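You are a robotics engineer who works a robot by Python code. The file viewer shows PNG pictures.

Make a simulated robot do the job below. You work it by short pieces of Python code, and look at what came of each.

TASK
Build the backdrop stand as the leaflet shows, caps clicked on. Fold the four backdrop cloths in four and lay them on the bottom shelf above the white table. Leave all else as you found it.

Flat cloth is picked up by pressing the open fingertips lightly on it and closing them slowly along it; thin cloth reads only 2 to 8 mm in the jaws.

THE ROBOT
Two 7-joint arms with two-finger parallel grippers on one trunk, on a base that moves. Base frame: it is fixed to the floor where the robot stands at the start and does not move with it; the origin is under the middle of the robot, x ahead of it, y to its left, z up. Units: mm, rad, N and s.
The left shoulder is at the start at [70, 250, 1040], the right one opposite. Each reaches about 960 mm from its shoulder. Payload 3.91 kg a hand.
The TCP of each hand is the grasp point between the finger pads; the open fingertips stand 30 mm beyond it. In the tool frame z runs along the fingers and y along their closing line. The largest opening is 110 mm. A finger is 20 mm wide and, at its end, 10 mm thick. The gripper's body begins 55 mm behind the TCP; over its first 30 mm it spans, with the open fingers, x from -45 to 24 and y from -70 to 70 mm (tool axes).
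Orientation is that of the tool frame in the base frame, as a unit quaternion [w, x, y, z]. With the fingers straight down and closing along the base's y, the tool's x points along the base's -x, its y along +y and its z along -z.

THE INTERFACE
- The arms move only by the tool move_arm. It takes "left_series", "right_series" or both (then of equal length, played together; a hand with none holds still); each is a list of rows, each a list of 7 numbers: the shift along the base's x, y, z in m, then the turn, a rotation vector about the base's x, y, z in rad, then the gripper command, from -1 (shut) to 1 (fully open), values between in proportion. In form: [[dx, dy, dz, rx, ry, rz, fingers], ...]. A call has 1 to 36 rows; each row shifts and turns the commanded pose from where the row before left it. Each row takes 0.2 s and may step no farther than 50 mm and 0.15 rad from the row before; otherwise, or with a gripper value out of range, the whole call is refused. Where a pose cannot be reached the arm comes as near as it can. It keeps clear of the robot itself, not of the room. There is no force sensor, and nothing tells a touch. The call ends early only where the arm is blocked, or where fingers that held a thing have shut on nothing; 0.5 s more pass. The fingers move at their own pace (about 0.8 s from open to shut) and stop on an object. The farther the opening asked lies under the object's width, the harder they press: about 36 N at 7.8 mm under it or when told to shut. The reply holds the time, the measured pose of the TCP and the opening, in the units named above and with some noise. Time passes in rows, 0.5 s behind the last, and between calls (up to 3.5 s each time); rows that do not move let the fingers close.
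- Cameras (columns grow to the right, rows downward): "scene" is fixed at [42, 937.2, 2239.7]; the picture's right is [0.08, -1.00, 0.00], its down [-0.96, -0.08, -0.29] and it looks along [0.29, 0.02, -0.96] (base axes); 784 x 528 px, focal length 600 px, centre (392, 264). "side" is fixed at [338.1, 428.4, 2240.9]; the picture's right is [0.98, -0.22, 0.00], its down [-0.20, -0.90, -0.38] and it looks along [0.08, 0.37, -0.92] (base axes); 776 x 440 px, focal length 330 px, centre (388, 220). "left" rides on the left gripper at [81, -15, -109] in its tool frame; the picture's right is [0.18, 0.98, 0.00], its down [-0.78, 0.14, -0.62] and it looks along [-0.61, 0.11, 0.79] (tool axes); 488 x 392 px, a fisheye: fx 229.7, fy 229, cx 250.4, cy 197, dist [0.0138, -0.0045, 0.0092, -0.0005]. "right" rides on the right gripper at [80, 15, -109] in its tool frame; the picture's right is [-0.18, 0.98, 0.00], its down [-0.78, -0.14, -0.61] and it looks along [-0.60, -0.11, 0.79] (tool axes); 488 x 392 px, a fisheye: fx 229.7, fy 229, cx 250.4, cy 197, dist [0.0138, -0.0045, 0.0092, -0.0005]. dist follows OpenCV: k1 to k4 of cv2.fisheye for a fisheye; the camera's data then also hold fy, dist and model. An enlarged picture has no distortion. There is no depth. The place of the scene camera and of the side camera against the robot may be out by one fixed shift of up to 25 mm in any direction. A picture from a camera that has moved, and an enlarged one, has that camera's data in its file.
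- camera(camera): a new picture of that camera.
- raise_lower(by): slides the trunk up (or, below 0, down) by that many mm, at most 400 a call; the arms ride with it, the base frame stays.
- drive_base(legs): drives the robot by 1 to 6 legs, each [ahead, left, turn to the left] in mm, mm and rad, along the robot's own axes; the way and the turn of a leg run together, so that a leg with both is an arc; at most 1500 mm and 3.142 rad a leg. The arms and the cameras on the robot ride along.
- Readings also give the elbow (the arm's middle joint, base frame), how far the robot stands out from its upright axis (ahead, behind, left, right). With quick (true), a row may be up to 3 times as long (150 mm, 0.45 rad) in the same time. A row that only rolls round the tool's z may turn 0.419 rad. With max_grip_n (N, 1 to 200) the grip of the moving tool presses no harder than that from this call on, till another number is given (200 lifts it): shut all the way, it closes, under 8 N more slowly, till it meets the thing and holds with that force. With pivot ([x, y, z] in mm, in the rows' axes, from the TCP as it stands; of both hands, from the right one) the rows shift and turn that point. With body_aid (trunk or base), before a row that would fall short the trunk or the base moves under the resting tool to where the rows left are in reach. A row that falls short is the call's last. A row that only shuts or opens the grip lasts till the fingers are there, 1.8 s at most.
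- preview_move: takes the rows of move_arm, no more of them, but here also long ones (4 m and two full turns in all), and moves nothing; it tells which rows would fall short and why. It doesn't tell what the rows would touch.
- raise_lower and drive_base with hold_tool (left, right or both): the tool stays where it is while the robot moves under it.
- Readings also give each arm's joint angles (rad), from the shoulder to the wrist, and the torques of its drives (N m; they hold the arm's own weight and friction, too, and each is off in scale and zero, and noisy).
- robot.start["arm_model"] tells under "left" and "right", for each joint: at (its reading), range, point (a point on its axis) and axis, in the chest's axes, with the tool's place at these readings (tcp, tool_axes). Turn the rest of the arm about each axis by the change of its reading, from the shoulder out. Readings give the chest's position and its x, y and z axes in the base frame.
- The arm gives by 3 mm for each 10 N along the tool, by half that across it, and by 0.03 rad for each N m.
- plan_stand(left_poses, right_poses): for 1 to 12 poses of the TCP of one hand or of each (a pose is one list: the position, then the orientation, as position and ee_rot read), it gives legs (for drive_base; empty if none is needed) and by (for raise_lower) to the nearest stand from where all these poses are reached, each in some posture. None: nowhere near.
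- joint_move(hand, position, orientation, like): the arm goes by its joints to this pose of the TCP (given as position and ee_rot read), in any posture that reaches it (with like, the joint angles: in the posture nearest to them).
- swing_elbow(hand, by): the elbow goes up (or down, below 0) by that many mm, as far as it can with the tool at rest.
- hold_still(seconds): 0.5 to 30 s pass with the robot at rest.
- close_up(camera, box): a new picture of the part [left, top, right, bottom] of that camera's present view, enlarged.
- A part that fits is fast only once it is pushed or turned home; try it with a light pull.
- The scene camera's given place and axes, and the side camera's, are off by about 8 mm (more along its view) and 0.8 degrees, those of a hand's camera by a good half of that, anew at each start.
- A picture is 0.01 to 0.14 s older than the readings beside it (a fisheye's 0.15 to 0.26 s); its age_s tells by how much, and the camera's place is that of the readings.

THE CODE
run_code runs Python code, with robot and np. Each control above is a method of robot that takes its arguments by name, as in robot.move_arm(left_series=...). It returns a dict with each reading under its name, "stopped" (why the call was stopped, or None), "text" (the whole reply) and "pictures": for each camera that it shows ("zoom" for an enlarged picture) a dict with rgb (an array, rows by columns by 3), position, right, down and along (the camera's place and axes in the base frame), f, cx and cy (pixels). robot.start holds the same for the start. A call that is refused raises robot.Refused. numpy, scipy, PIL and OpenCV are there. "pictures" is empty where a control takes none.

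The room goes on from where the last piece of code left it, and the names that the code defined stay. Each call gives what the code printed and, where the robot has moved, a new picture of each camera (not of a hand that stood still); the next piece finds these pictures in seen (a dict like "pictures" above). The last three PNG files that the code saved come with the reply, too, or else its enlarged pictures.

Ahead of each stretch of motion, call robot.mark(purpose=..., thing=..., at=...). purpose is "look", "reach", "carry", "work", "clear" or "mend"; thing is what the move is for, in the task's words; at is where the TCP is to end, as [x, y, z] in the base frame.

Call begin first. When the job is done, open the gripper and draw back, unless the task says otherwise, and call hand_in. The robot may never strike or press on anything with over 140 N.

Request:
begin()

```text
The code runs in /workdir/runs/start0.
clock: 0.0
left_position: [394.6, 447.7, 1000.6]
left_ee_rot: [0.0, -0.002, 1.0, 0.001]
left_grip_width: 110.0
left_joint angles: [0.124, 1.829, 0.173, 2.14, 1.944, -1.676, 0.599]
left_joint torques: [6.58, 21.39, 7.39, -2.58, 0.13, -0.14, -0.03]
left_elbow: [77.2, 636.1, 1147.1]
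right_position: [497.2, 71.7, 1078.6]
right_ee_rot: [-0.001, 0.001, 1.0, 0.003]
right_grip_width: 110.0
right_joint angles: [2.014, 0.154, -1.503, 1.552, -1.131, 1.7, -1.696]
right_joint torques: [23.59, 3.7, 8.45, -4.05, 0.07, -0.07, 0.12]
right_elbow: [429.1, -291.9, 1212.1]
trunk travel left (down, up): [-475.0, 465.0]
robot x, y, heading: [-2.2, -1.9, 0.001]
stands out: [540.0, 290.0, 720.0, 350.0]
chest position: [3.4, 2.0, 1039.1]
chest axes: [[1.0, -0.0001, -0.003], [0.0, 1.0, -0.0019], [0.003, 0.0019, 1.0]]
at 0 s; pictures: scene, right, left, side
```

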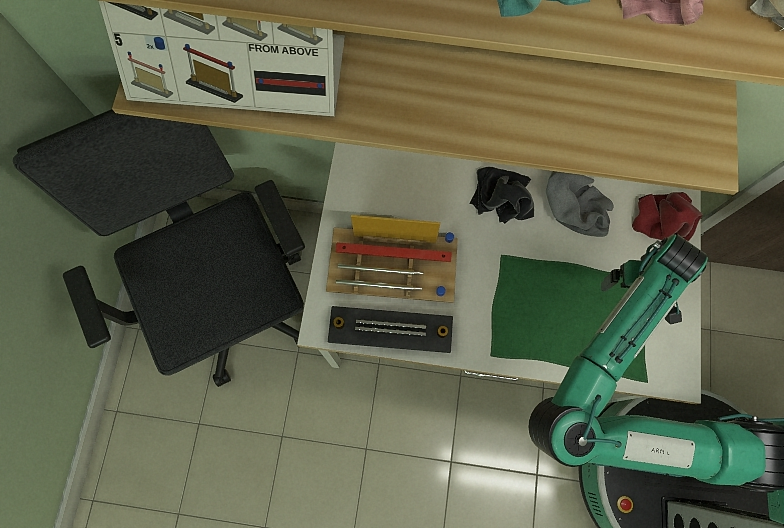

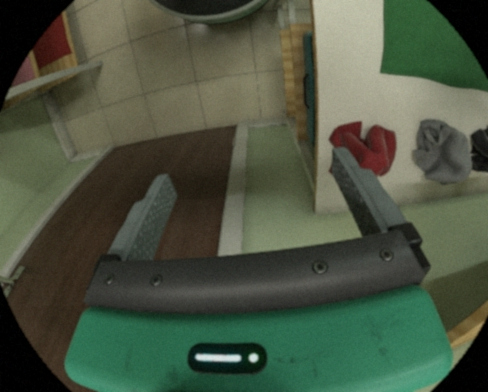

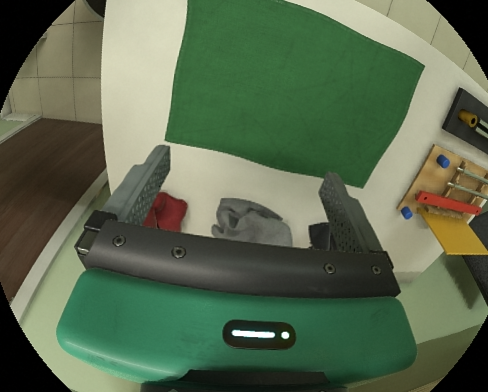

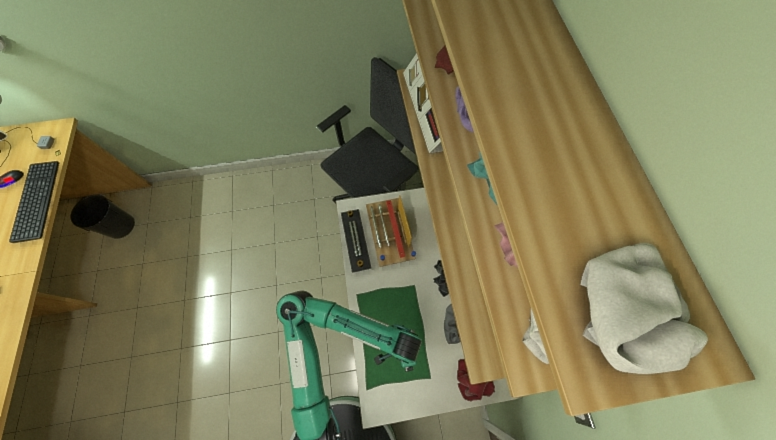

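```python
from PIL import Image
import json
print(robot.start.keys())
print(robot.start['arm_model'])
def sv(p,name):
    Image.fromarray(np.asarray(p['rgb']).astype(np.uint8)).save(name)
def cu(cam,box,name):
    r=robot.close_up(camera=cam,box=box)
    p=r['pictures']['zoom']
    sv(p,name); return p
z1=cu('scene',[90,0,350,130],'a.png')
z2=cu('scene',[310,200,480,365],'b.png')
z3=cu('side',[390,40,460,165],'c.png')
for k in z1:
    if k!='rgb': print(k,z1[k])
print(z1['rgb'].shape)
```

```text
dict_keys(['stopped', 'text', 'clock', 'left_position', 'left_ee_rot', 'left_grip_width', 'left_joint angles', 'left_joint torques', 'left_elbow', 'right_position', 'right_ee_rot', 'right_grip_width', 'right_joint angles', 'right_joint torques', 'right_elbow', 'trunk travel left (down, up)', 'robot x, y, heading', 'stands out', 'chest position', 'chest axes', 'pictures', 'arm_model'])
{'left': {'at': [0.12305, 1.8298, 0.17349, 2.13977, 1.94482, -1.67482, 0.59865], 'range': [[-1.15192, 2.96706], [-0.40143, 2.56563], [-2.56563, 2.56563], [0.03491, 2.51327], [-2.86234, 2.86234], [-2.00713, 2.00713], [-3.00197, 3.00197]], 'point': [[66.8, 172.5, 0.9], [66.8, 248.1, 1.0], [63.0, 364.0, 31.7], [73.1, 633.6, 109.2], [180.3, 583.3, 129.1], [387.3, 442.9, 155.7], [387.7, 443.2, 100.7]], 'axis': [[0.0, -1.0, -0.0019], [0.9921, -0.0002, 0.1258], [0.0322, -0.9661, -0.256], [0.2909, 0.2541, -0.9224], [-0.8229, 0.5583, -0.1058], [-0.5607, -0.828, -0.0087], [-0.0065, -0.0061, 1.0]], 'slides': [False, False, False, False, False, False, False], 'tcp': [388.5, 444.0, -34.3], 'tool_axes': [[-1.0, -0.0034, -0.0065], [-0.0034, 1.0, 0.0061], [0.0065, 0.0061, -1.0]]}, 'right': {'at': [2.01481, 0.15394, -1.50255, 1.55073, -1.13062, 1.70065, -1.69698], 'range': [[-1.15192, 2.96706], [-0.40143, 2.56563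], [-2.56563, 2.56563], [0.03491, 2.51327], [-2.86234, 2.86234], [-2.00713, 2.00713], [-3.00197, 3.00197]], 'point': [[66.8, -176.3, 0.2], [66.8, -251.9, 0.1], [173.8, -270.4, 51.3], [425.4, -293.9, 173.4], [458.2, -181.1, 198.2], [490.0, 66.1, 232.9], [490.2, 66.6, 177.9]], 'axis': [[0.0, -1.0, -0.0019], [0.4323, 0.0017, -0.9018], [0.8911, -0.1542, 0.4269], [-0.4407, -0.069, 0.895], [0.1264, 0.9823, 0.138], [-0.9918, 0.1279, -0.0024], [0.0035, 0.0082, -1.0]], 'slides': [False, False, False, False, False, False, False], 'tcp': [490.6, 67.7, 42.9], 'tool_axes': [[-1.0, 0.0021, -0.0035], [0.0021, 1.0, 0.0082], [0.0035, 0.0082, -1.0]]}}
position [  42.   937.2 2239.7]
right [ 0.081  -0.9967  0.    ]
down [-0.9551 -0.0776 -0.2861]
along [ 0.2852  0.0232 -0.9582]
f 1807.9
cx 910.6
cy 796.1
age_s 0.104
(528, 784, 3)
at 0 s; pictures: a.png, b.png, c.png
```

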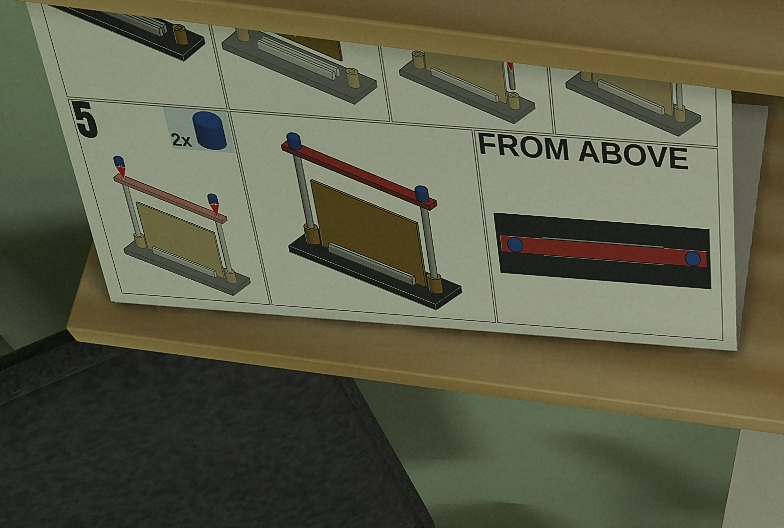

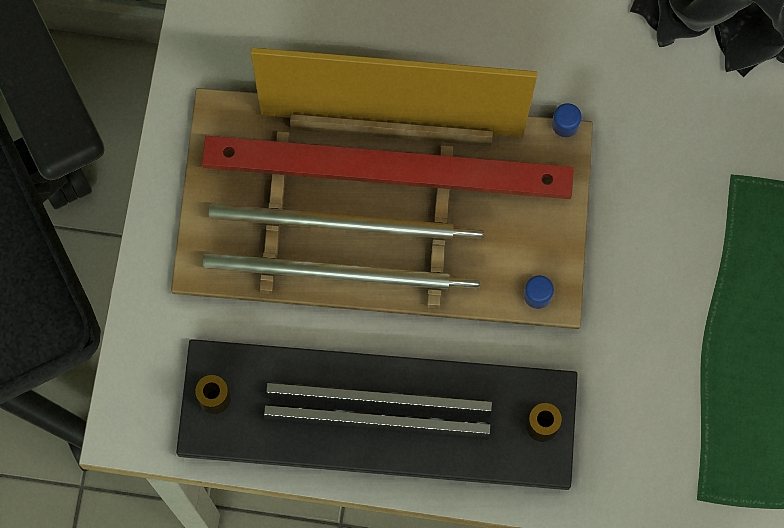

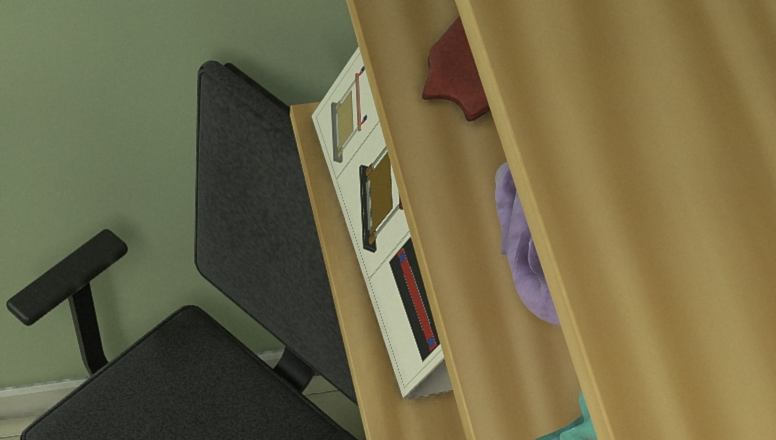

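```python
z1=cu('scene',[100,0,230,88],'a.png')
z2=cu('scene',[210,0,340,88],'b.png')
z3=cu('scene',[460,140,720,400],'c.png')
```

```text
at 0 s; pictures: a.png, b.png, c.png
```

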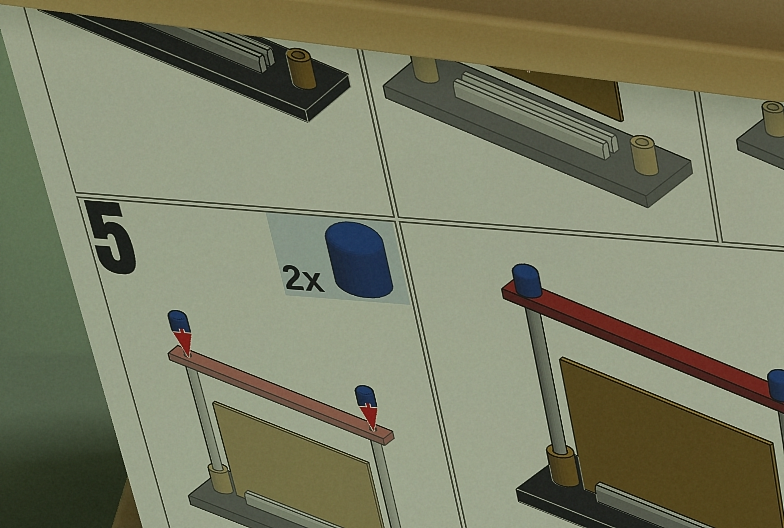

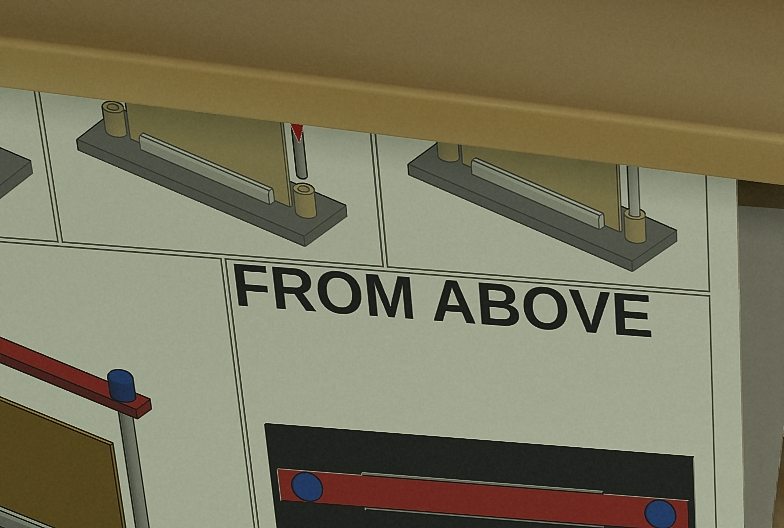

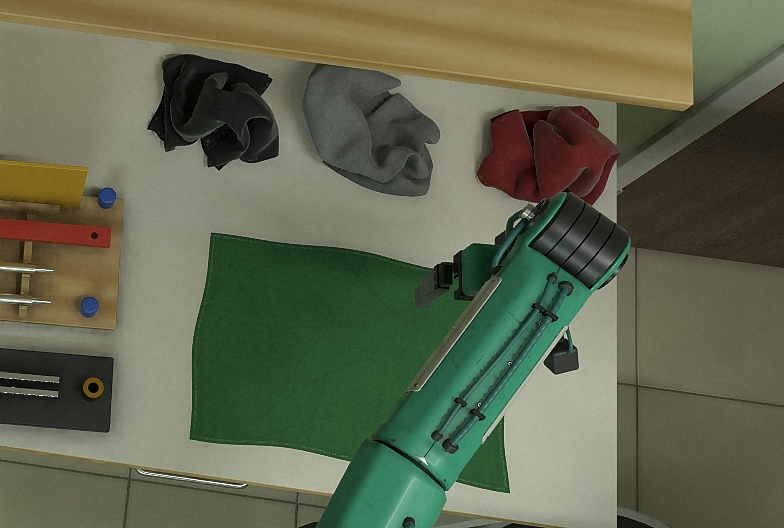

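```python
import cv2
from scipy.spatial.transform import Rotation as Rot
S0=robot.start['pictures']
for c in S0:
    print(c,{k:(np.round(v,4).tolist() if not isinstance(v,str) else v) for k,v in S0[c].items() if k!='rgb'})
z1=cu('side',[320,170,510,440],'a.png')
z2=cu('left',[380,70,488,270],'b.png')
z3=cu('right',[280,0,488,230],'c.png')
for z in (z1,z2,z3):
    print({k:(np.round(v,4).tolist() if not isinstance(v,str) else v) for k,v in z.items() if k!='rgb'}, z['rgb'].shape)
```

```text
scene {'position': [42.0, 937.2, 2239.7], 'right': [0.081, -0.9967, 0.0], 'down': [-0.9551, -0.0776, -0.2861], 'along': [0.2852, 0.0232, -0.9582], 'f': 599.6, 'cx': 392.0, 'cy': 264.0, 'age_s': 0.104}
right {'position': [417.1, 86.0, 1188.3], 'right': [0.1818, 0.9833, 0.004], 'down': [0.7766, -0.1461, 0.6129], 'along': [0.6033, -0.1083, -0.7902], 'f': 229.7, 'cx': 250.4, 'cy': 197.0, 'fy': 229.0, 'dist': [0.0138, -0.0045, 0.0092, -0.0005], 'model': 'fisheye', 'age_s': 0.209}
left {'position': [313.5, 432.2, 1108.8], 'right': [-0.18, 0.9837, 0.0021], 'down': [0.7752, 0.1405, 0.616], 'along': [0.6056, 0.1125, -0.7878], 'f': 229.7, 'cx': 250.4, 'cy': 197.0, 'fy': 229.0, 'dist': [0.0138, -0.0045, 0.0092, -0.0005], 'model': 'fisheye', 'age_s': 0.222}
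side {'position': [338.1, 428.4, 2240.9], 'right': [0.9753, -0.221, 0.0], 'down': [-0.2041, -0.9007, -0.3836], 'along': [0.0848, 0.3741, -0.9235], 'f': 330.1, 'cx': 388.0, 'cy': 220.0, 'age_s': 0.081}
{'position': [338.1, 428.4, 2240.9], 'right': [0.9753, -0.221, 0.0], 'down': [-0.2041, -0.9007, -0.3836], 'along': [0.0848, 0.3741, -0.9235], 'f': 538.0, 'cx': 344.0, 'cy': 81.5, 'age_s': 0.081} (440, 776, 3)
{'position': [313.5, 432.2, 1108.8], 'right': [-0.18, 0.9837, 0.0021], 'down': [0.7752, 0.1405, 0.616], 'along': [0.6056, 0.1125, -0.7878], 'f': 182.8, 'cx': 95.7, 'cy': 391.9, 'age_s': 0.222} (488, 488, 3)
{'position': [417.1, 86.0, 1188.3], 'right': [0.1818, 0.9833, 0.004], 'down': [0.7766, -0.1461, 0.6129], 'along': [0.6033, -0.1083, -0.7902], 'f': 205.8, 'cx': 46.5, 'cy': 441.2, 'age_s': 0.209} (488, 488, 3)
at 0 s; pictures: a.png, b.png, c.png
```

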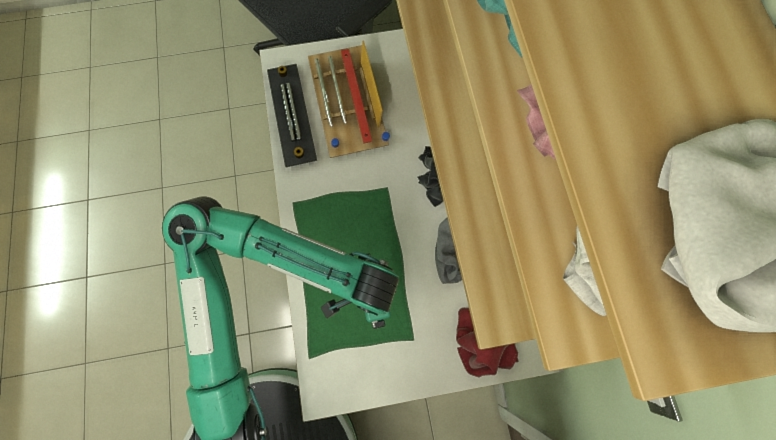

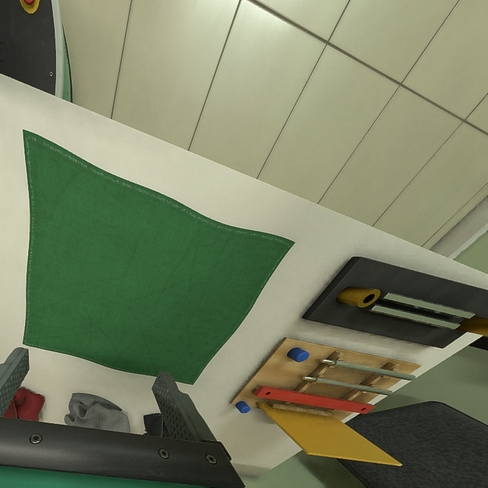

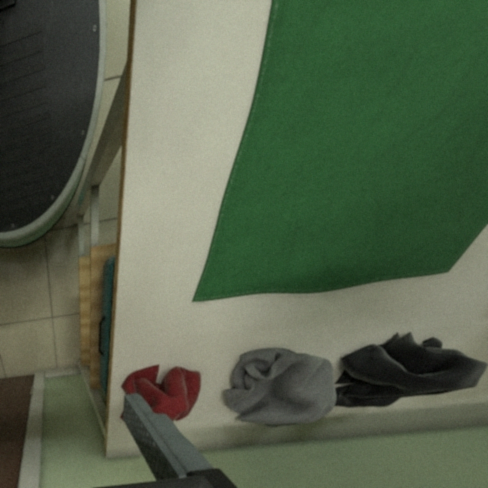

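```python
def axes(p): return np.array([p['right'],p['down'],p['along']],float)
def ray(p,u,v):
    fx=p['f']; fy=p.get('fy',p['f'])
    x=(u-p['cx'])/fx; y=(v-p['cy'])/fy
    if p.get('model')=='fisheye':
        td=np.hypot(x,y); k=p['dist']; t=td
        for _ in range(20):
            g=t*(1+k[0]*t**2+k[1]*t**4+k[2]*t**6+k[3]*t**8)-td
            dg=1+3*k[0]*t**2+5*k[1]*t**4+7*k[2]*t**6+9*k[3]*t**8
            t-=g/dg
        d=np.array([x/max(td,1e-9)*np.sin(t),y/max(td,1e-9)*np.sin(t),np.cos(t)])
    else: d=np.array([x,y,1.])
    d=axes(p).T@d
    return np.array(p['position'],float), d/np.linalg.norm(d)
def proj(p,X):
    X=np.atleast_2d(np.array(X,float))
    c=(X-np.array(p['position']))@axes(p).T
    fx=p['f']; fy=p.get('fy',p['f'])
    if p.get('model')=='fisheye':
        r=np.hypot(c[:,0],c[:,1]); t=np.arctan2(r,c[:,2]); k=p['dist']
        td=t*(1+k[0]*t**2+k[1]*t**4+k[2]*t**6+k[3]*t**8)
        x=c[:,0]/np.maximum(r,1e-9)*td; y=c[:,1]/np.maximum(r,1e-9)*td
    else:
        x=c[:,0]/c[:,2]; y=c[:,1]/c[:,2]
    o=np.stack([x*fx+p['cx'],y*fy+p['cy']],1)
    return o[0] if len(o)==1 else o
def onz(p,u,v,z):
    o,d=ray(p,u,v); return o+d*(z-o[2])/d[2]
def tri(obs):
    A=np.zeros((3,3)); b=np.zeros(3); rs=[]
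    for p,u,v in obs:
        o,d=ray(p,u,v); M=np.eye(3)-np.outer(d,d); A+=M; b+=M@o; rs.append((o,M))
    X=np.linalg.solve(A,b)
    return X,[round(float(np.linalg.norm(M@(X-o))),1) for o,M in rs]
np.set_printoptions(precision=1,suppress=True)
sc=S0['scene']; sd=S0['side']; L=S0['left']; R=S0['right']
# green corners: far-left, near-left, near-right, far-right
print('FL',tri([(sc,501,254.5),(z1,387,188),(z2,193,384),(z3,449,272)]))
print('FL hand',tri([(z2,193,384),(z3,449,272)]))
print('FL fix',tri([(sc,501,254.5),(z1,387,188)]))
print('NL',tri([(sc,491,356.5),(z1,293,202),(z2,295,242)]))
print('NL fix',tri([(sc,491,356.5),(z1,293,202)]))
print('NR',tri([(sc,648,382),(z1,309,358),(z2,23,130)]))
print('NR fix',tri([(sc,648,382),(z1,309,358)]))
print('FR',tri([(z1,413,340),(z2,23,345),(z3,193,301)]))
print('FR hand',tri([(z2,23,345),(z3,193,301)]))
print('table NL',tri([(sc,298,345),(z1,260,50)]))
print('table NR',tri([(sc,701,404),(z1,303,420)]))
print('shelf R front',tri([(sc,738,190),(z1,481,348)]))
print('shelf L front',tri([(sc,113,109),(sd,398,70)]))
```

```text
FL (array([517.6, 694. , 777.9]), [7.7, 4.8, 9.0, 5.3])
FL hand (array([513.4, 692.8, 779.3]), [6.5, 6.5])
FL fix (array([522.6, 693.3, 770.8]), [5.2, 5.2])
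NL (array([259.5, 710.8, 773.7]), [4.3, 1.7, 4.8])
NL fix (array([262.1, 711.3, 769.4]), [2.0, 2.0])
NR (array([229.5, 334.6, 777.9]), [2.5, 3.4, 3.2])
NR fix (array([230.7, 332.1, 772.8]), [2.3, 2.3])
FR (array([484.8, 318.5, 777. ]), [5.2, 4.3, 3.3])
FR hand (array([484.7, 321.8, 775.1]), [2.4, 2.4])
table NL (array([ 250.5, 1184.5,  768.6]), [3.8, 3.8])
table NR (array([190.1, 207. , 769.3]), [1.2, 1.2])
shelf R front (array([ 563.7,  305.4, 1165.9]), [1.8, 1.8])
shelf L front (array([ 640.2, 1551.9, 1161.7]), [4.5, 4.5])
at 0 s; pictures: none, as the robot has not moved
```

```python
za=cu('scene',[325,205,456,293],'a.png')
zb=cu('scene',[323,275,454,363],'b.png')
zc=cu('side',[318,195,447,275],'c.png')
print(za['f'],zb['f'],zc['f'])
```

```text
3588.3 3588.3 1815.8
at 0 s; pictures: a.png, b.png, c.png
```

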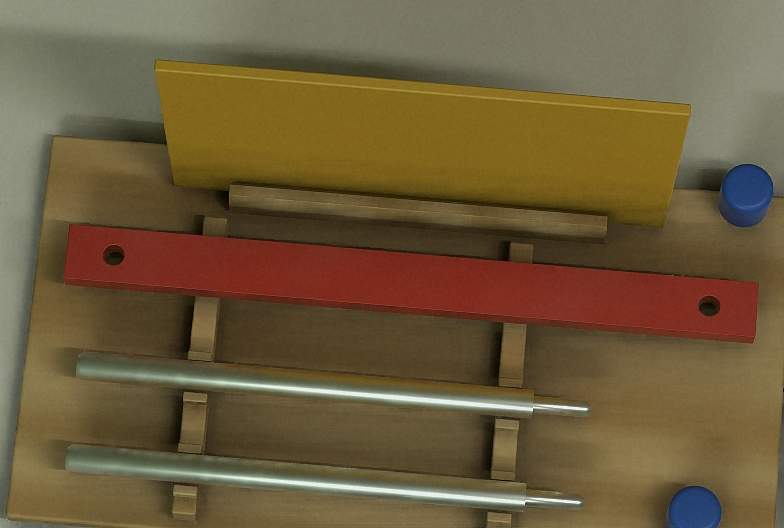

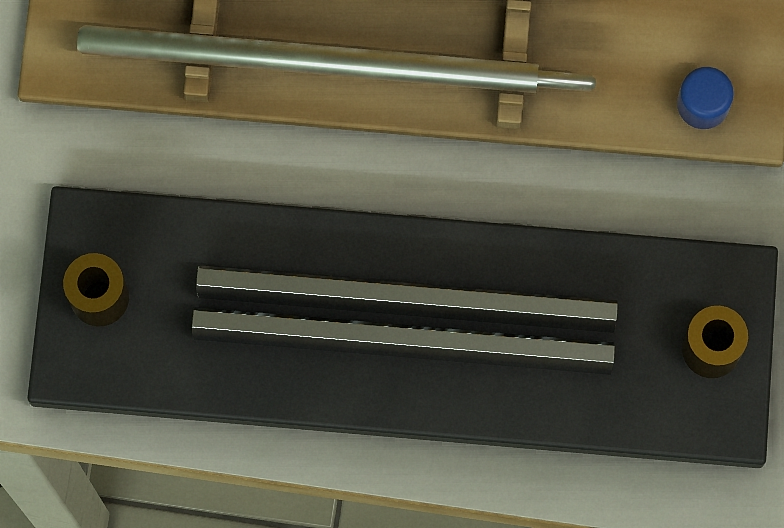

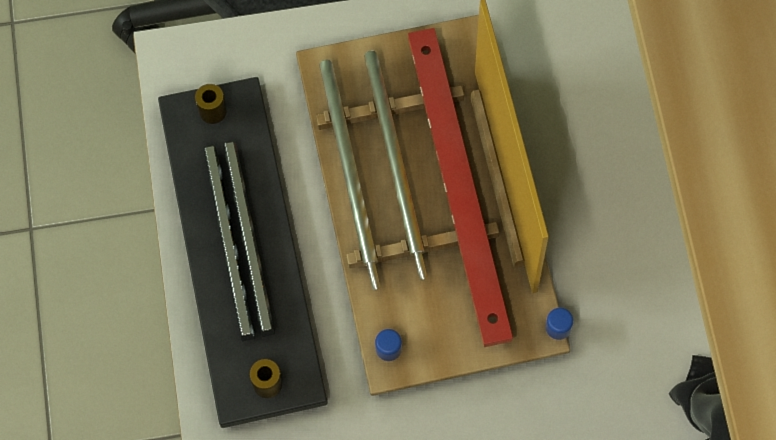

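```python
P={}
def T(n,*o):
    X,e=tri(o); P[n]=X; print(n,X,e); return X
T('sockL',(zb,93.5,282),(zc,209,96.5))
T('sockR',(zb,717.5,335),(zc,264.5,373.5))
T('baseFL',(zb,52,186),(zc,258,77))
T('baseNL',(zb,28,400),(zc,159,97))
T('baseFR',(zb,778,247),(zc,327,400))
T('baseNR',(zb,765,461),(zc,220,423))
T('holeL',(za,114,255),(zc,426,50))
T('holeR',(za,709.5,306),(zc,492.5,318))
T('barFL',(za,69,224),(zc,433,28))
T('barNL',(za,64,279),(zc,409,32))
T('barFR',(za,758,282),(zc,511,338))
T('barNR',(za,755,337),(zc,485,343))
T('panTL',(za,155,63),(zc,484,-3))
T('panTR',(za,691,107),(zc,545,237))
T('panBR',(za,666,226),(zc,532,288))
T('capF',(za,747,187),(zc,560,320))
T('capN',(zb,707,91),(zc,388.5,341.5))
T('rodF_end',(za,78,364),(zc,371,54))
T('rodF_sh',(za,533,404),(zc,417.5,252))
T('rodF_tip',(za,591,409),(zc,423,279))
T('rodN_end',(za,67,457),(zc,326,63))
T('rodN_sh',(za,526,496),(zc,370.5,262))
T('rodN_tip',(za,584,502),(zc,376,289))
T('slotN_L',(zb,192,319),(zc,209,147))
T('slotN_R',(zb,614,354),(zc,247,334))
T('slotF_L',(zb,197,275),(zc,229,143))
T('slotF_R',(zb,617,311),(zc,266,330))
T('trayNL',(zb,19,99),(zc,296,50))
T('trayNR',(zb,782,163),(zc,371,392))
T('trayFR',(za,795,198),(zc,570,350))
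print(np.linalg.norm(P['sockL']-P['sockR']),np.linalg.norm(P['holeL']-P['holeR']))
z1=cu('side',[440,300,620,440],'a.png')
z2=cu('scene',[560,0,784,220],'b.png')
z3=cu('scene',[540,340,784,528],'c.png')
```

```text
sockL [ 306.1 1085.7  815. ] [4.6, 4.6]
sockR [305.7 834.5 814.8] [3.8, 3.8]
baseFL [ 351.1 1110.6  780.8] [4.9, 4.9]
baseNL [ 262.1 1111.   779.7] [4.4, 4.4]
baseFR [350.4 809.7 784.2] [3.4, 3.4]
baseNR [261.6 810.3 784.3] [3.6, 3.6]
holeL [ 499.2 1093.7  802. ] [4.7, 4.7]
holeR [497.6 842.8 802.4] [3.9, 3.9]
barFL [ 510.6 1113.6  802.2] [5.4, 5.4]
barNL [ 488.  1114.1  800.9] [3.9, 3.9]
barFR [508.8 822.8 803.7] [4.5, 4.5]
barNR [486.2 823.2 801.9] [3.4, 3.4]
panTL [ 541.5 1073.1  923.2] [3.5, 3.5]
panTR [539.4 862.3 923.6] [4.2, 4.2]
panBR [536.1 863.1 792. ] [2.7, 2.7]
capF [552.1 829.6 800.3] [4.2, 4.2]
capN [410.1 843.3 798.3] [4.0, 4.0]
rodF_end [ 452.3 1104.4  794.1] [5.0, 5.0]
rodF_sh [450.2 913.5 798.8] [3.7, 3.7]
rodF_tip [449.5 889.2 799.7] [4.0, 4.0]
rodN_end [ 411.9 1104.7  793.7] [5.0, 5.0]
rodN_sh [410.1 913.5 799.5] [4.0, 4.0]
rodN_tip [409.5 889.4 799.3] [4.0, 4.0]
slotN_L [ 297.2 1045.9  799.7] [4.5, 4.5]
slotN_R [297.5 874.7 799.5] [3.7, 3.7]
slotF_L [ 314.9 1045.4  801. ] [4.8, 4.8]
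slotF_R [314.1 874.4 801.8] [4.4, 4.4]
trayNL [ 388.2 1129.2  779.3] [3.9, 3.9]
trayNR [387.1 809.5 779.5] [3.4, 3.4]
trayFR [556.  807.6 781.3] [3.7, 3.7]
251.18377075091547 250.91612992124968
at 0 s; pictures: a.png, b.png, c.png
```

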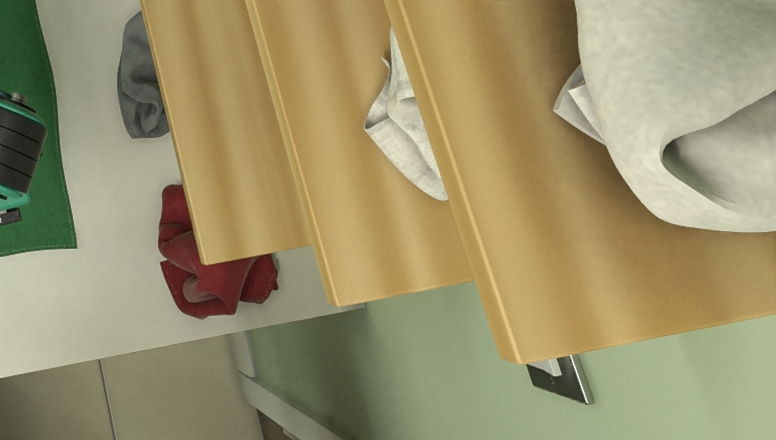

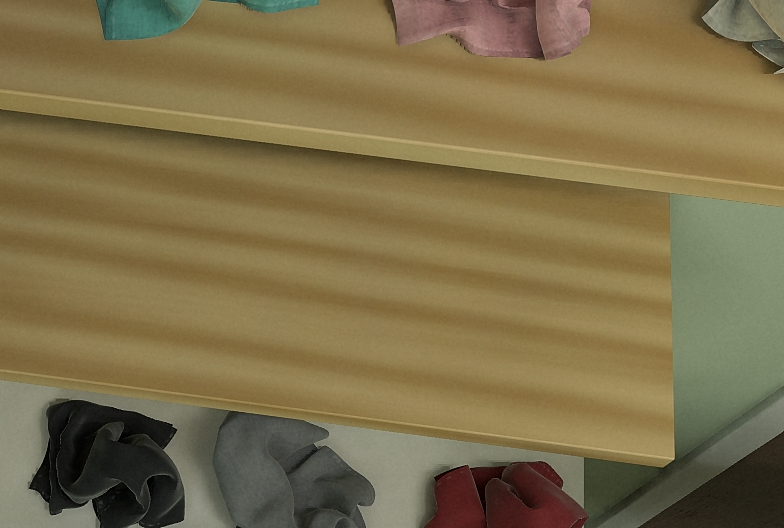

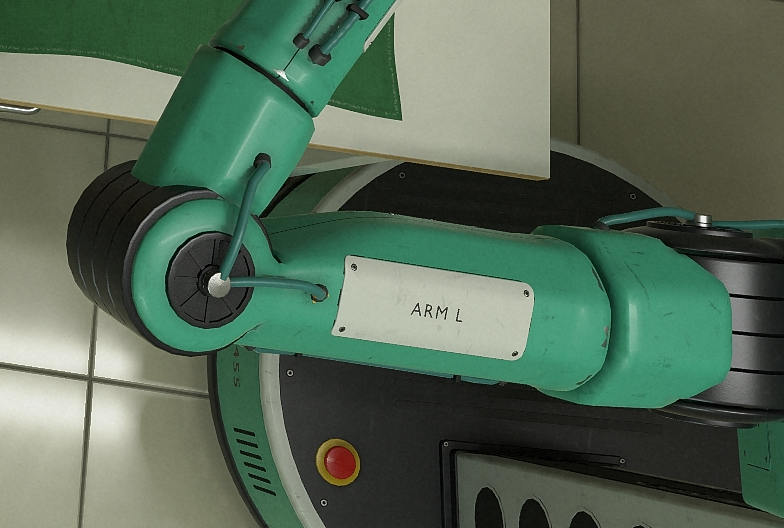

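```python
print('shelf1 corner',tri([(z1,205,263),(z2,675,459)]), tri([(z1,202,264),(z2,666,466)]))
for nm,uv in (('s2 top',(338,305)),('s2 bot',(331,305)),('s3 top',(521,363)),('s3 bot',(506,360))):
    o,d=ray(z1,*uv)
    for yy in (305,):
        print(nm,o+d*(565-o[0])/d[0])
# second shelf front edge in the scene picture
for uv in ((0,91),(780,188),(0,110),(780,206)):
    print(uv,[onz(z2,*uv,z) for z in (1450,1480,1500,1520)])
print('shelf 1 right edge back',onz(z2,670,195,1165),onz(z1,310,246,1165))
print('table right edge', onz(z3,550,176,770), onz(z3,549,0,770), onz(z2,584,457,770), onz(z1,365,306,770))
for uv in ((208,370),(250,520),(560,143),(680,205),(300,175)):
    print(uv,[onz(z3,*uv,z) for z in (100,200,300)])
print('leaflet',onz(sc,128,99,1165),onz(sc,334,115,1165))
print('chair arm',onz(sc,303,255,650),onz(sc,303,303,480), onz(sc,165,375,480))
print('leg',onz(sc,335,367,0),onz(sc,335,367,400))
z4=cu('scene',[270,280,400,400],'a.png')
z5=cu('side',[280,330,420,440],'b.png')
z6=cu('right',[220,0,340,160],'c.png')
```

```text
shelf1 corner (array([ 562. ,  304.8, 1165.9]), [0.9, 0.9]) (array([ 562.7,  302.9, 1149.6]), [1.3, 1.3])
s2 top [ 565.   302.3 1504.4]
s2 bot [ 565.   300.9 1490.1]
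s3 top [ 565.   302.3 1727.4]
s3 bot [ 565.   301.5 1713.9]
(0, 91) [array([ 649.5,  885.1, 1450. ]), array([ 626.4,  887. , 1480. ]), array([ 611.1,  888.4, 1500. ]), array([ 595.7,  889.7, 1520. ])]
(780, 188) [array([ 617.5,  390.9, 1450. ]), array([ 595.6,  411.6, 1480. ]), array([ 581. ,  425.4, 1500. ]), array([ 566.4,  439.3, 1520. ])]
(0, 110) [array([ 635.2,  884.3, 1450. ]), array([ 612.6,  886.3, 1480. ]), array([ 597.6,  887.7, 1500. ]), array([ 582.6,  889. , 1520. ])]
(780, 206) [array([ 604.3,  392.2, 1450. ]), array([ 582.9,  412.9, 1480. ]), array([ 568.7,  426.7, 1500. ]), array([ 554.5,  440.5, 1520. ])]
shelf 1 right edge back [ 810.5  288.4 1165. ] [ 661.8  296.2 1165. ]
table right edge [194.1 208.5 770. ] [346.2 199.5 770. ] [749.1 172.4 770. ] [823.9 168.1 770. ]
(208, 370) [array([  0.6, 301. , 100. ]), array([  2.5, 330.7, 200. ]), array([  4.5, 360.5, 300. ])]
(250, 520) [array([-162.5,  253.2,  100. ]), array([-153. ,  285.2,  200. ]), array([-143.4,  317.1,  300. ])]
(560, 143) [array([ 305. , -138.7,  100. ]), array([292.7, -88.4, 200. ]), array([280.4, -38.1, 300. ])]
(680, 205) [array([ 241.2, -281.3,  100. ]), array([ 231.9, -224.3,  200. ]), array([ 222.6, -167.4,  300. ])]
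(300, 175) [array([239.6, 185.4, 100. ]), array([230.4, 220.6, 200. ]), array([221.1, 255.7, 300. ])]
leaflet [ 668.1 1527.9 1165. ] [ 665.6 1105.5 1165. ]
chair arm [ 521.1 1224.4  650. ] [ 422.2 1236.4  480. ] [ 177.3 1609.2  480. ]
leg [ 294.2 1169.8    0. ] [ 249.2 1128.3  400. ]
at 0 s; pictures: a.png, b.png, c.png
```

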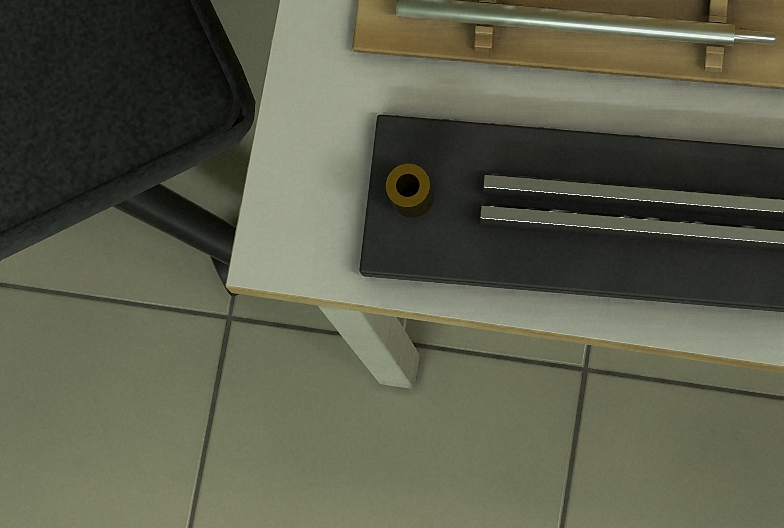

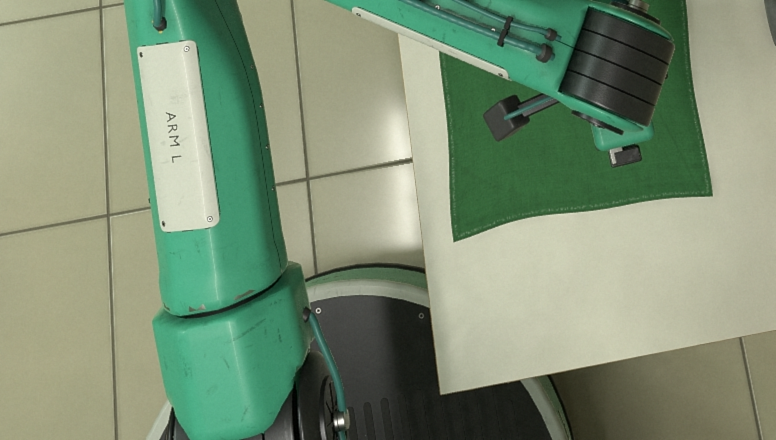

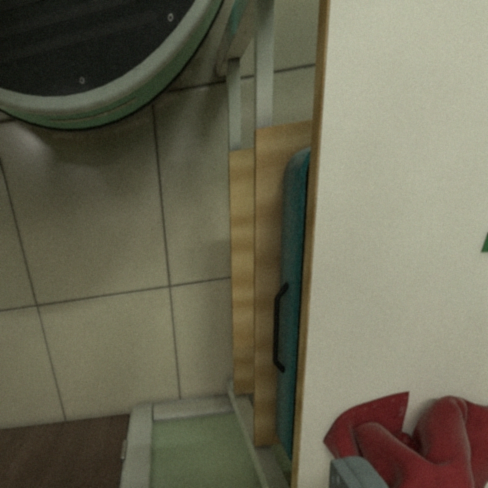

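```python
print('leg foot',onz(z6,225,72,0),'base rim',[onz(z6,*uv,150) for uv in ((100,128),(190,60),(0,115),(222,5))])
print('base rim side',[onz(z5,*uv,150) for uv in ((380,264),(320,275),(560,395),(150,430))])
AM=robot.start['arm_model']
def fk(h,q,chest=np.array([3.4,2.0,1039.1]),CA=np.eye(3)):
    m=AM[h]; Rm=np.eye(3); t=np.zeros(3); pts=[]; axs=[]
    for i in range(7):
        p=np.array(m['point'][i]); a=np.array(m['axis'][i]); a=a/np.linalg.norm(a)
        pts.append(Rm@p+t); axs.append(Rm@a)
        Ri=Rot.from_rotvec(a*(q[i]-m['at'][i])).as_matrix()
        t=Rm@(p-Ri@p)+t; Rm=Rm@Ri
    tcp=Rm@np.array(m['tcp'])+t; Rt=Rm@np.array(m['tool_axes']).T
    return chest+CA@tcp, CA@Rt, [chest+CA@p for p in pts],[CA@a for a in axs]
def ik(h,p,Rt,q0,chest,it=60):
    q=np.array(q0,float); rg=np.array(AM[h]['range'])
    for _ in range(it):
        t,Rc,pts,axs=fk(h,q,chest)
        e=np.r_[(p-t)/300,Rot.from_matrix(Rt@Rc.T).as_rotvec()]
        if np.linalg.norm(e)<1e-4: break
        J=np.array([np.r_[np.cross(a,t-pp)/300,a] for a,pp in zip(axs,pts)]).T
        dq=J.T@np.linalg.solve(J@J.T+1e-3*np.eye(6),e)
        dq*=min(1,0.3/np.abs(dq).max())
        q=np.clip(q+dq,rg[:,0]+.02,rg[:,1]-.02)
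    return q,np.linalg.norm(e),pts
R0=np.diag([-1.,1,-1])
def Rx(d): return Rot.from_euler('x',d,degrees=True).as_matrix()
def Ry(d): return Rot.from_euler('y',d,degrees=True).as_matrix()
def Rz(d): return Rot.from_euler('z',d,degrees=True).as_matrix()
def ori(yaw=0,pitch=0,roll=0):
    # pitch>0: fingers point away from the camera side (forward at yaw 0)
    return Rz(yaw)@Ry(-pitch)@Rx(roll)@R0
def q2R(q): return Rot.from_quat([q[1],q[2],q[3],q[0]]).as_matrix()
def R2q(Rm):
    x,y,z,w=Rot.from_matrix(Rm).as_quat(); return [float(w),float(x),float(y),float(z)]
def slerp(Ra,Rb,s): return Rot.from_rotvec(s*Rot.from_matrix(Rb@Ra.T).as_rotvec()).as_matrix()@Ra
def simpath(h,q,chest,poses,show=True):
    t,Rc,_,_=fk(h,q,chest)
    for nm,p,Rt in poses:
        p=np.array(p,float); worst=0
        for s in np.linspace(0,1,12)[1:]:
            q,e,pts=ik(h,t+(p-t)*s,slerp(Rc,Rt,s),q,chest); worst=max(worst,e)
        t,Rc=p,Rt
        if show: print(nm,np.round(q,2).tolist(),'err %.3f'%worst,'elbow',pts[3],'wrist',pts[5])
    return q
print(ori(-90,-45)[:,2],ori(-90,-45)[:,0], (Rx(-90)@ori(-90,-45))-ori(-90,45))
seq=[('panel',(540,965,918),ori(-90,-28)),('slot',(306,957,920),ori(-90,-28)),('rod',(450,936,815),ori(-90,-45)),('sockL',(295,1091,955),ori(-25,45)),
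     ('rod',(410,936,815),ori(-90,-45)),('sockR',(295,840,955),ori(-25,45)),('bar',(498,968,815),ori(-90,0)),('barset',(306,960,1000),ori(-90,0)),('cap',(552,830,815),ori(-45,0)),('capset',(306,1086,1020),ori(-45,0))]
for ch in ([-130,500,1039],[-180,500,1039],[-130,500,1180],[-180,700,1150]):
    print(ch); simpath('left',robot.start['left_joint angles'],np.array(ch,float),seq)
```

```text
leg foot [253.6 245.2   0. ] base rim [array([300.8,  16.6, 150. ]), array([251.6, 173. , 150. ]), array([ 256.3, -139.2,  150. ]), array([205.1, 227. , 150. ])]
base rim side [array([ 74.6, 281.4, 150. ]), array([ -9.7, 286.6, 150. ]), array([285.2,  72. , 150. ]), array([-262.2,  154.6,  150. ])]
[-0.   0.7 -0.7] [-0.   0.7  0.7] [[ 0.  0. -0.]
 [ 0. -0.  0.]
 [ 0. -0. -0.]]
[-130, 500, 1039]
panel [-0.94, 2.5, 0.57, 1.39, 1.75, -1.37, -1.08] err 0.000 elbow [ 210.3  978.8 1219.7] wrist [ 540.   875.8 1085.7]
slot [-0.42, 2.12, 0.31, 2.18, 1.56, -1.51, -0.74] err 0.000 elbow [  41.4 1085.5 1228.6] wrist [ 306.   867.8 1087.7]
rod [-1.02, 2.55, 0.47, 1.75, 1.45, -1.41, -0.58] err 0.000 elbow [ 232.5  964.8 1201. ] wrist [450.  801.6 949.3]
sockL [-0.19, 0.99, 0.93, 1.95, 1.53, -1.65, -0.4] err 0.000 elbow [ -89.7 1090.9  834.7] wrist [ 173.2 1147.8 1089.4]
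rod [-0.95, 2.55, 0.38, 1.89, 1.45, -1.37, -0.5] err 0.000 elbow [ 219.6  966.  1221.3] wrist [410.  801.6 949.3]
sockR [-0.23, 1.3, 0.56, 2.49, 1.37, -1.24, 0.39] err 0.005 elbow [ -68.4 1136.7  943.3] wrist [ 173.9  897.5 1089.4]
bar [-1.01, 2.29, 0.53, 1.45, 2.07, -1.08, -1.29] err 0.000 elbow [ 175.6 1041.  1172.4] wrist [ 498.   967.9 1005. ]
barset [-0.12, 1.92, 0.3, 2.0, 1.96, -1.58, -1.07] err 0.000 elbow [ -27.4 1121.3 1180.8] wrist [ 306.  960. 1190.]
cap [-1.13, 2.55, 0.67, 1.37, 2.12, -1.08, -0.32] err 0.001 elbow [ 248.6  962.  1171.8] wrist [ 552.   830.2 1005. ]
capset [-0.0, 1.71, 0.31, 1.74, 1.77, -1.85, -0.57] err 0.000 elbow [ -44.3 1143.  1103.7] wrist [ 306. 1086. 1210.]
[-180, 500, 1039]
panel [-1.09, 2.55, 0.72, 1.15, 1.72, -1.43, -1.18] err 0.002 elbow [ 193.2  961.4 1184.8] wrist [ 539.9  876.3 1085.7]
slot [-0.64, 2.12, 0.53, 2.04, 1.54, -1.57, -0.79] err 0.000 elbow [  29.1 1083.8 1205.7] wrist [ 306.   867.8 1087.8]
rod [-1.13, 2.55, 0.6, 1.57, 1.42, -1.47, -0.7] err 0.003 elbow [ 198.8  963.  1169.7] wrist [450.1 802.2 950.1]
sockL [-0.51, 1.23, 0.93, 1.86, 1.68, -1.3, -0.4] err 0.000 elbow [-160.8 1130.2  930.1] wrist [ 173.2 1147.8 1089.4]
rod [-1.08, 2.5, 0.56, 1.72, 1.4, -1.48, -0.61] err 0.000 elbow [ 182.   978.8 1181.4] wrist [410.  801.6 949.3]
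sockR [-0.67, 1.57, 0.84, 2.37, 1.38, -0.97, 0.45] err 0.000 elbow [ -94.9 1148.1 1042.4] wrist [ 173.3  896.8 1089.4]
bar [-1.13, 2.38, 0.63, 1.24, 2.12, -1.13, -1.38] err 0.002 elbow [ 161.6 1016.7 1152.7] wrist [ 498.   967.9 1005.4]
barset [-0.36, 2.01, 0.46, 1.86, 1.99, -1.52, -1.12] err 0.000 elbow [ -34.4 1105.7 1202. ] wrist [ 306.  960. 1190.]
cap [-1.13, 2.55, 0.7, 1.15, 2.2, -1.13, -0.43] err 0.252 elbow [ 199.1  961.6 1171.3] wrist [ 541.1  880.2 1054.4]
capset [-0.27, 1.9, 0.4, 1.6, 1.89, -1.67, -0.63] err 0.047 elbow [ -59.9 1124.3 1166.3] wrist [ 306. 1086. 1210.]
[-130, 500, 1180]
panel [-1.13, 2.55, 0.48, 1.36, 1.72, -1.14, -0.96] err 0.045 elbow [ 248.3  964.6 1309.2] wrist [ 540.1  881.9 1096.5]
slot [-0.75, 2.29, 0.18, 2.16, 1.36, -1.14, -0.48] err 0.000 elbow [ 133.3 1045.8 1363. ] wrist [ 306.   867.8 1087.8]
rod [-1.13, 2.55, 0.42, 1.63, 1.37, -1.23, -0.42] err 0.372 elbow [ 247.9  965.6 1308.4] wrist [ 467.4  840.3 1037.5]
sockL [-0.51, 0.89, 0.83, 1.93, 1.51, -1.28, -0.59] err 0.171 elbow [-167.3 1069.7  966.3] wrist [ 173.2 1147.8 1089.4]
rod [-1.13, 2.55, 0.38, 1.75, 1.32, -1.24, -0.33] err 0.289 elbow [ 247.7  966.1 1308. ] wrist [ 428.4  827.  1016. ]
sockR [-0.66, 1.3, 0.43, 2.47, 0.94, -0.84, 0.43] err 0.130 elbow [-109.8 1135.8 1092.2] wrist [ 173.3  896.8 1089.4]
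bar [-1.13, 2.55, 0.18, 1.35, 2.51, -0.66, -1.53] err 0.150 elbow [ 246.3  969.3 1306. ] wrist [ 504.4  973.6 1040.3]
barset [-0.38, 2.54, -0.27, 2.08, 2.38, -0.64, -1.43] err 0.000 elbow [  74.   978.8 1478.2] wrist [ 306.   959.9 1190. ]
cap [-1.13, 2.55, 0.49, 1.32, 2.23, -0.78, -0.38] err 0.458 elbow [ 248.3  964.5 1309.3] wrist [ 550.3  890.3 1107.8]
capset [-0.1, 2.1, -0.31, 1.83, 2.03, -1.09, -0.7] err 0.270 elbow [ -25.6 1096.5 1374.8] wrist [ 306. 1086. 1210.]
[-180, 700, 1150]
panel [-1.13, 2.55, 0.86, 1.28, 1.68, -1.42, -0.76] err 0.576 elbow [ 199.3 1159.8 1284.8] wrist [ 523.5 1010.8 1185.3]
slot [-1.13, 2.54, 0.84, 2.06, 1.58, -1.47, -0.24] err 0.499 elbow [ 197.6 1161.7 1285.5] wrist [ 306.   867.8 1087.8]
rod [-1.13, 2.55, 0.76, 1.56, 1.5, -1.51, -0.33] err 0.804 elbow [ 199.2 1160.9 1283.2] wrist [ 461.7  964.  1111.2]
sockL [-0.76, 1.4, 0.63, 2.29, 1.21, -0.79, 0.25] err 0.615 elbow [-140.7 1344.2 1098.8] wrist [ 173.3 1147.8 1089.4]
rod [-1.13, 2.55, 0.76, 1.67, 1.49, -1.52, -0.25] err 0.719 elbow [ 199.2 1160.9 1283.1] wrist [ 430.9  941.5 1095. ]
sockR [-1.13, 2.35, 0.85, 2.46, 0.54, -0.94, 1.66] err 0.600 elbow [ 155.  1223.2 1263.8] wrist [ 173.3  896.8 1089.4]
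bar [-1.13, 2.55, 0.62, 1.39, 2.11, -0.86, -0.99] err 0.438 elbow [ 198.9 1162.7 1281. ] wrist [ 495.6 1039.6 1096.6]
barset [-0.74, 2.38, 0.62, 2.09, 1.97, -1.07, -0.63] err 0.322 elbow [  98.8 1214.8 1361.4] wrist [ 306.  960. 1190.]
cap [-1.13, 2.55, 0.8, 1.27, 2.06, -0.94, -0.04] err 0.929 elbow [ 199.2 1160.5 1283.8] wrist [ 525.1 1026.8 1169. ]
capset [-0.64, 2.04, 0.59, 2.02, 1.87, -1.32, -0.1] err 0.752 elbow [  15.1 1298.6 1296. ] wrist [ 306. 1086. 1210.]
at 0 s; pictures: none, as the robot has not moved
```

```python
for h in ('left','right'):
    t,Rt,pts,axs=fk(h,np.zeros(7),np.zeros(3)); print(h,t,np.round(Rt,2).tolist()); print([np.round(a,2).tolist() for a in axs]); print(pts)
RG=np.array(AM['left']['range'])
Z0={h:fk(h,np.zeros(7),np.zeros(3)) for h in ('left','right')}
def aik(h,p,Rt,chest,sw):
    # idealised analytic IK; sw = swivel (0: elbow down, 90: elbow outward, 180: up). returns list of (q,elbow)
    s=1 if h=='left' else -1
    S=np.array(chest,float)+np.array([66.8,s*250-2,0.5]); W=np.array(p,float)-190*Rt[:,2]
    d=np.linalg.norm(W-S); L1,L2=400.,370.
    if d>L1+L2-1: return []
    q4=np.arccos(np.clip((d*d-L1*L1-L2*L2)/(2*L1*L2),-1,1))
    n=(W-S)/d; a=(L1*L1-L2*L2+d*d)/(2*d); r=np.sqrt(max(L1*L1-a*a,0))
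    dn=np.array([0,0,-1.]); dn-=n*(dn@n); dn/=np.linalg.norm(dn); out=np.cross(n,dn)*s
    E=S+a*n+r*(np.cos(np.radians(sw))*dn+np.sin(np.radians(sw))*out)
    u=(E-S)/L1; f=(W-E)/L2
    z=-u; x=f-u*(f@u); x/=np.linalg.norm(x); y=np.cross(z,x); Ru=np.array([x,y,z]).T
    A=[np.round(a_) for a_ in Z0[h][3]]; T0=np.round(Z0[h][1])
    e=Rot.from_matrix(Ru).as_euler('YXZ'); res=[]
    Rf=Ru@Rot.from_rotvec(A[3]*q4).as_matrix()
    w=Rot.from_matrix(Rf.T@Rt@T0.T).as_euler('ZYZ')
    wr=lambda v:(v+np.pi)%(2*np.pi)-np.pi
    for bi,ee in enumerate((e,np.array([e[0]+np.pi,np.pi-e[1],e[2]+np.pi]))):
        for wi,ww in enumerate((w,np.array([w[0]+np.pi,-w[1],w[2]+np.pi]))):
            q=wr(np.array([ee[0]*A[0][1],ee[1]*A[1][0],ee[2]*A[2][2],q4,ww[0]*A[4][2],ww[1]*A[5][1],ww[2]*A[6][2]]))
            res.append((q,E,min((q-RG[:,0]).min(),(RG[:,1]-q).min())))
    return res
for h in ('left','right'):
    p=robot.start[h+'_position']; Rt=q2R(robot.start[h+'_ee_rot'])
    best=min(((np.abs(q-robot.start[h+'_joint angles']).max(),sw,np.round(q,2).tolist()) for sw in range(0,360,2) for q,E,m in aik(h,p,Rt,[3.4,2,1039],sw)))
    print(h,best)
def feas(h,p,Rt,ch,mm=0.1):
    o={}
    for sw in range(0,181,10):
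        for q,E,m in aik(h,p,Rt,ch,sw):
            if m>mm: o.setdefault(('F' if q[1]>np.pi/2 else 'N')+('+' if q[5]>0 else '-'),[]).append(sw)
    return {k:(v[0],v[-1]) for k,v in sorted(o.items())}
for ch in ([-130,500,1039],[-130,500,1180],[-130,600,1120]):
    print(ch)
    for nm,p,Rt in seq: print('  ',nm,feas('left',p,Rt,ch))
```

```text
left [  69.9  250.  -958.9] [[-1.0, -0.0, 0.0], [-0.0, 1.0, 0.0], [-0.0, 0.0, -1.0]]
[[0.0, -1.0, -0.0], [1.0, 0.0, 0.0], [-0.0, -0.0, 1.0], [-0.0, -1.0, -0.0], [-0.0, -0.0, 1.0], [0.0, -1.0, -0.0], [-0.0, -0.0, 1.0]]
[array([ 66.8, 172.5,   0.9]), array([ 66.8, 248.1,   1. ]), array([  67.2,  248.3, -119. ]), array([  88.1,  248.9, -398.9]), array([  68.5,  249.1, -517.3]), array([  69.3,  249.7, -768.9]), array([  69.5,  249.8, -823.9])]
right [  69.5 -250.1 -960. ] [[-1.0, -0.0, 0.0], [-0.0, 1.0, 0.0], [-0.0, 0.0, -1.0]]
[[0.0, -1.0, -0.0], [-1.0, -0.0, -0.0], [0.0, 0.0, -1.0], [0.0, -1.0, -0.0], [0.0, 0.0, -1.0], [0.0, -1.0, -0.0], [0.0, 0.0, -1.0]]
[array([  66.8, -176.3,    0.2]), array([  66.8, -251.9,    0. ]), array([  67.1, -251.7, -120. ]), array([  87.9, -251.2, -399.9]), array([  68.3, -250.9, -518.3]), array([  69. , -250.5, -770. ]), array([  69.2, -250.4, -825. ])]
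left (np.float64(0.12317508944361921), 102, [0.01, 1.95, 0.19, 2.03, 2.0, -1.58, 0.49])
right (np.float64(0.12015112572297904), 94, [1.93, 0.09, -1.39, 1.43, -1.24, 1.81, -1.72])
[-130, 500, 1039]
   panel {'N+': (90, 120), 'N-': (90, 120)}
   slot {'F+': (100, 140), 'F-': (100, 140), 'N+': (100, 100), 'N-': (100, 100)}
   rod {'N+': (100, 120), 'N-': (100, 120)}
   sockL {'F+': (50, 150), 'F-': (50, 150), 'N+': (30, 180), 'N-': (30, 180)}
   rod {'N+': (110, 120), 'N-': (110, 120)}
   sockR {'F+': (80, 130), 'F-': (80, 140), 'N+': (50, 80), 'N-': (30, 80)}
   bar {'F+': (140, 140), 'F-': (140, 140), 'N+': (60, 120), 'N-': (60, 120)}
   barset {'F+': (90, 140), 'F-': (90, 140), 'N+': (80, 90), 'N-': (80, 90)}
   cap {'N+': (60, 130), 'N-': (60, 130)}
   capset {'F+': (90, 140), 'F-': (90, 140), 'N+': (180, 180)}
[-130, 500, 1180]
   panel {'N+': (60, 130), 'N-': (60, 130)}
   slot {'F+': (120, 140), 'F-': (120, 140), 'N+': (90, 110), 'N-': (90, 110)}
   rod {'N+': (0, 130), 'N-': (0, 130)}
   sockL {'F+': (50, 180), 'F-': (50, 180), 'N+': (20, 180), 'N-': (20, 180)}
   rod {'N+': (0, 130), 'N-': (0, 130)}
   sockR {'F+': (100, 160), 'F-': (100, 160), 'N+': (10, 90), 'N-': (10, 90)}
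   bar {'N+': (30, 130), 'N-': (20, 130)}
   barset {'F+': (100, 150), 'F-': (100, 150), 'N+': (70, 90), 'N-': (70, 90)}
   cap {'N+': (30, 130), 'N-': (0, 130)}
   capset {'F+': (90, 150), 'F-': (90, 150), 'N+': (70, 80), 'N-': (70, 80)}
[-130, 600, 1120]
   panel {'N+': (90, 130), 'N-': (90, 130)}
   slot {'F+': (120, 130), 'F-': (120, 130), 'N+': (100, 120), 'N-': (100, 120)}
   rod {'N+': (100, 130), 'N-': (100, 130)}
   sockL {'F+': (50, 160), 'F-': (50, 160), 'N+': (20, 180), 'N-': (20, 180)}
   rod {'N+': (110, 130), 'N-': (110, 130)}
   sockR {}
   bar {'N+': (50, 120), 'N-': (50, 120)}
   barset {'F+': (100, 140), 'F-': (100, 140), 'N+': (80, 100), 'N-': (80, 100)}
   cap {'N+': (40, 50), 'N-': (40, 130)}
   capset {'F+': (90, 140), 'F-': (90, 140), 'N+': (80, 90), 'N-': (80, 90)}
at 0 s; pictures: none, as the robot has not moved
```

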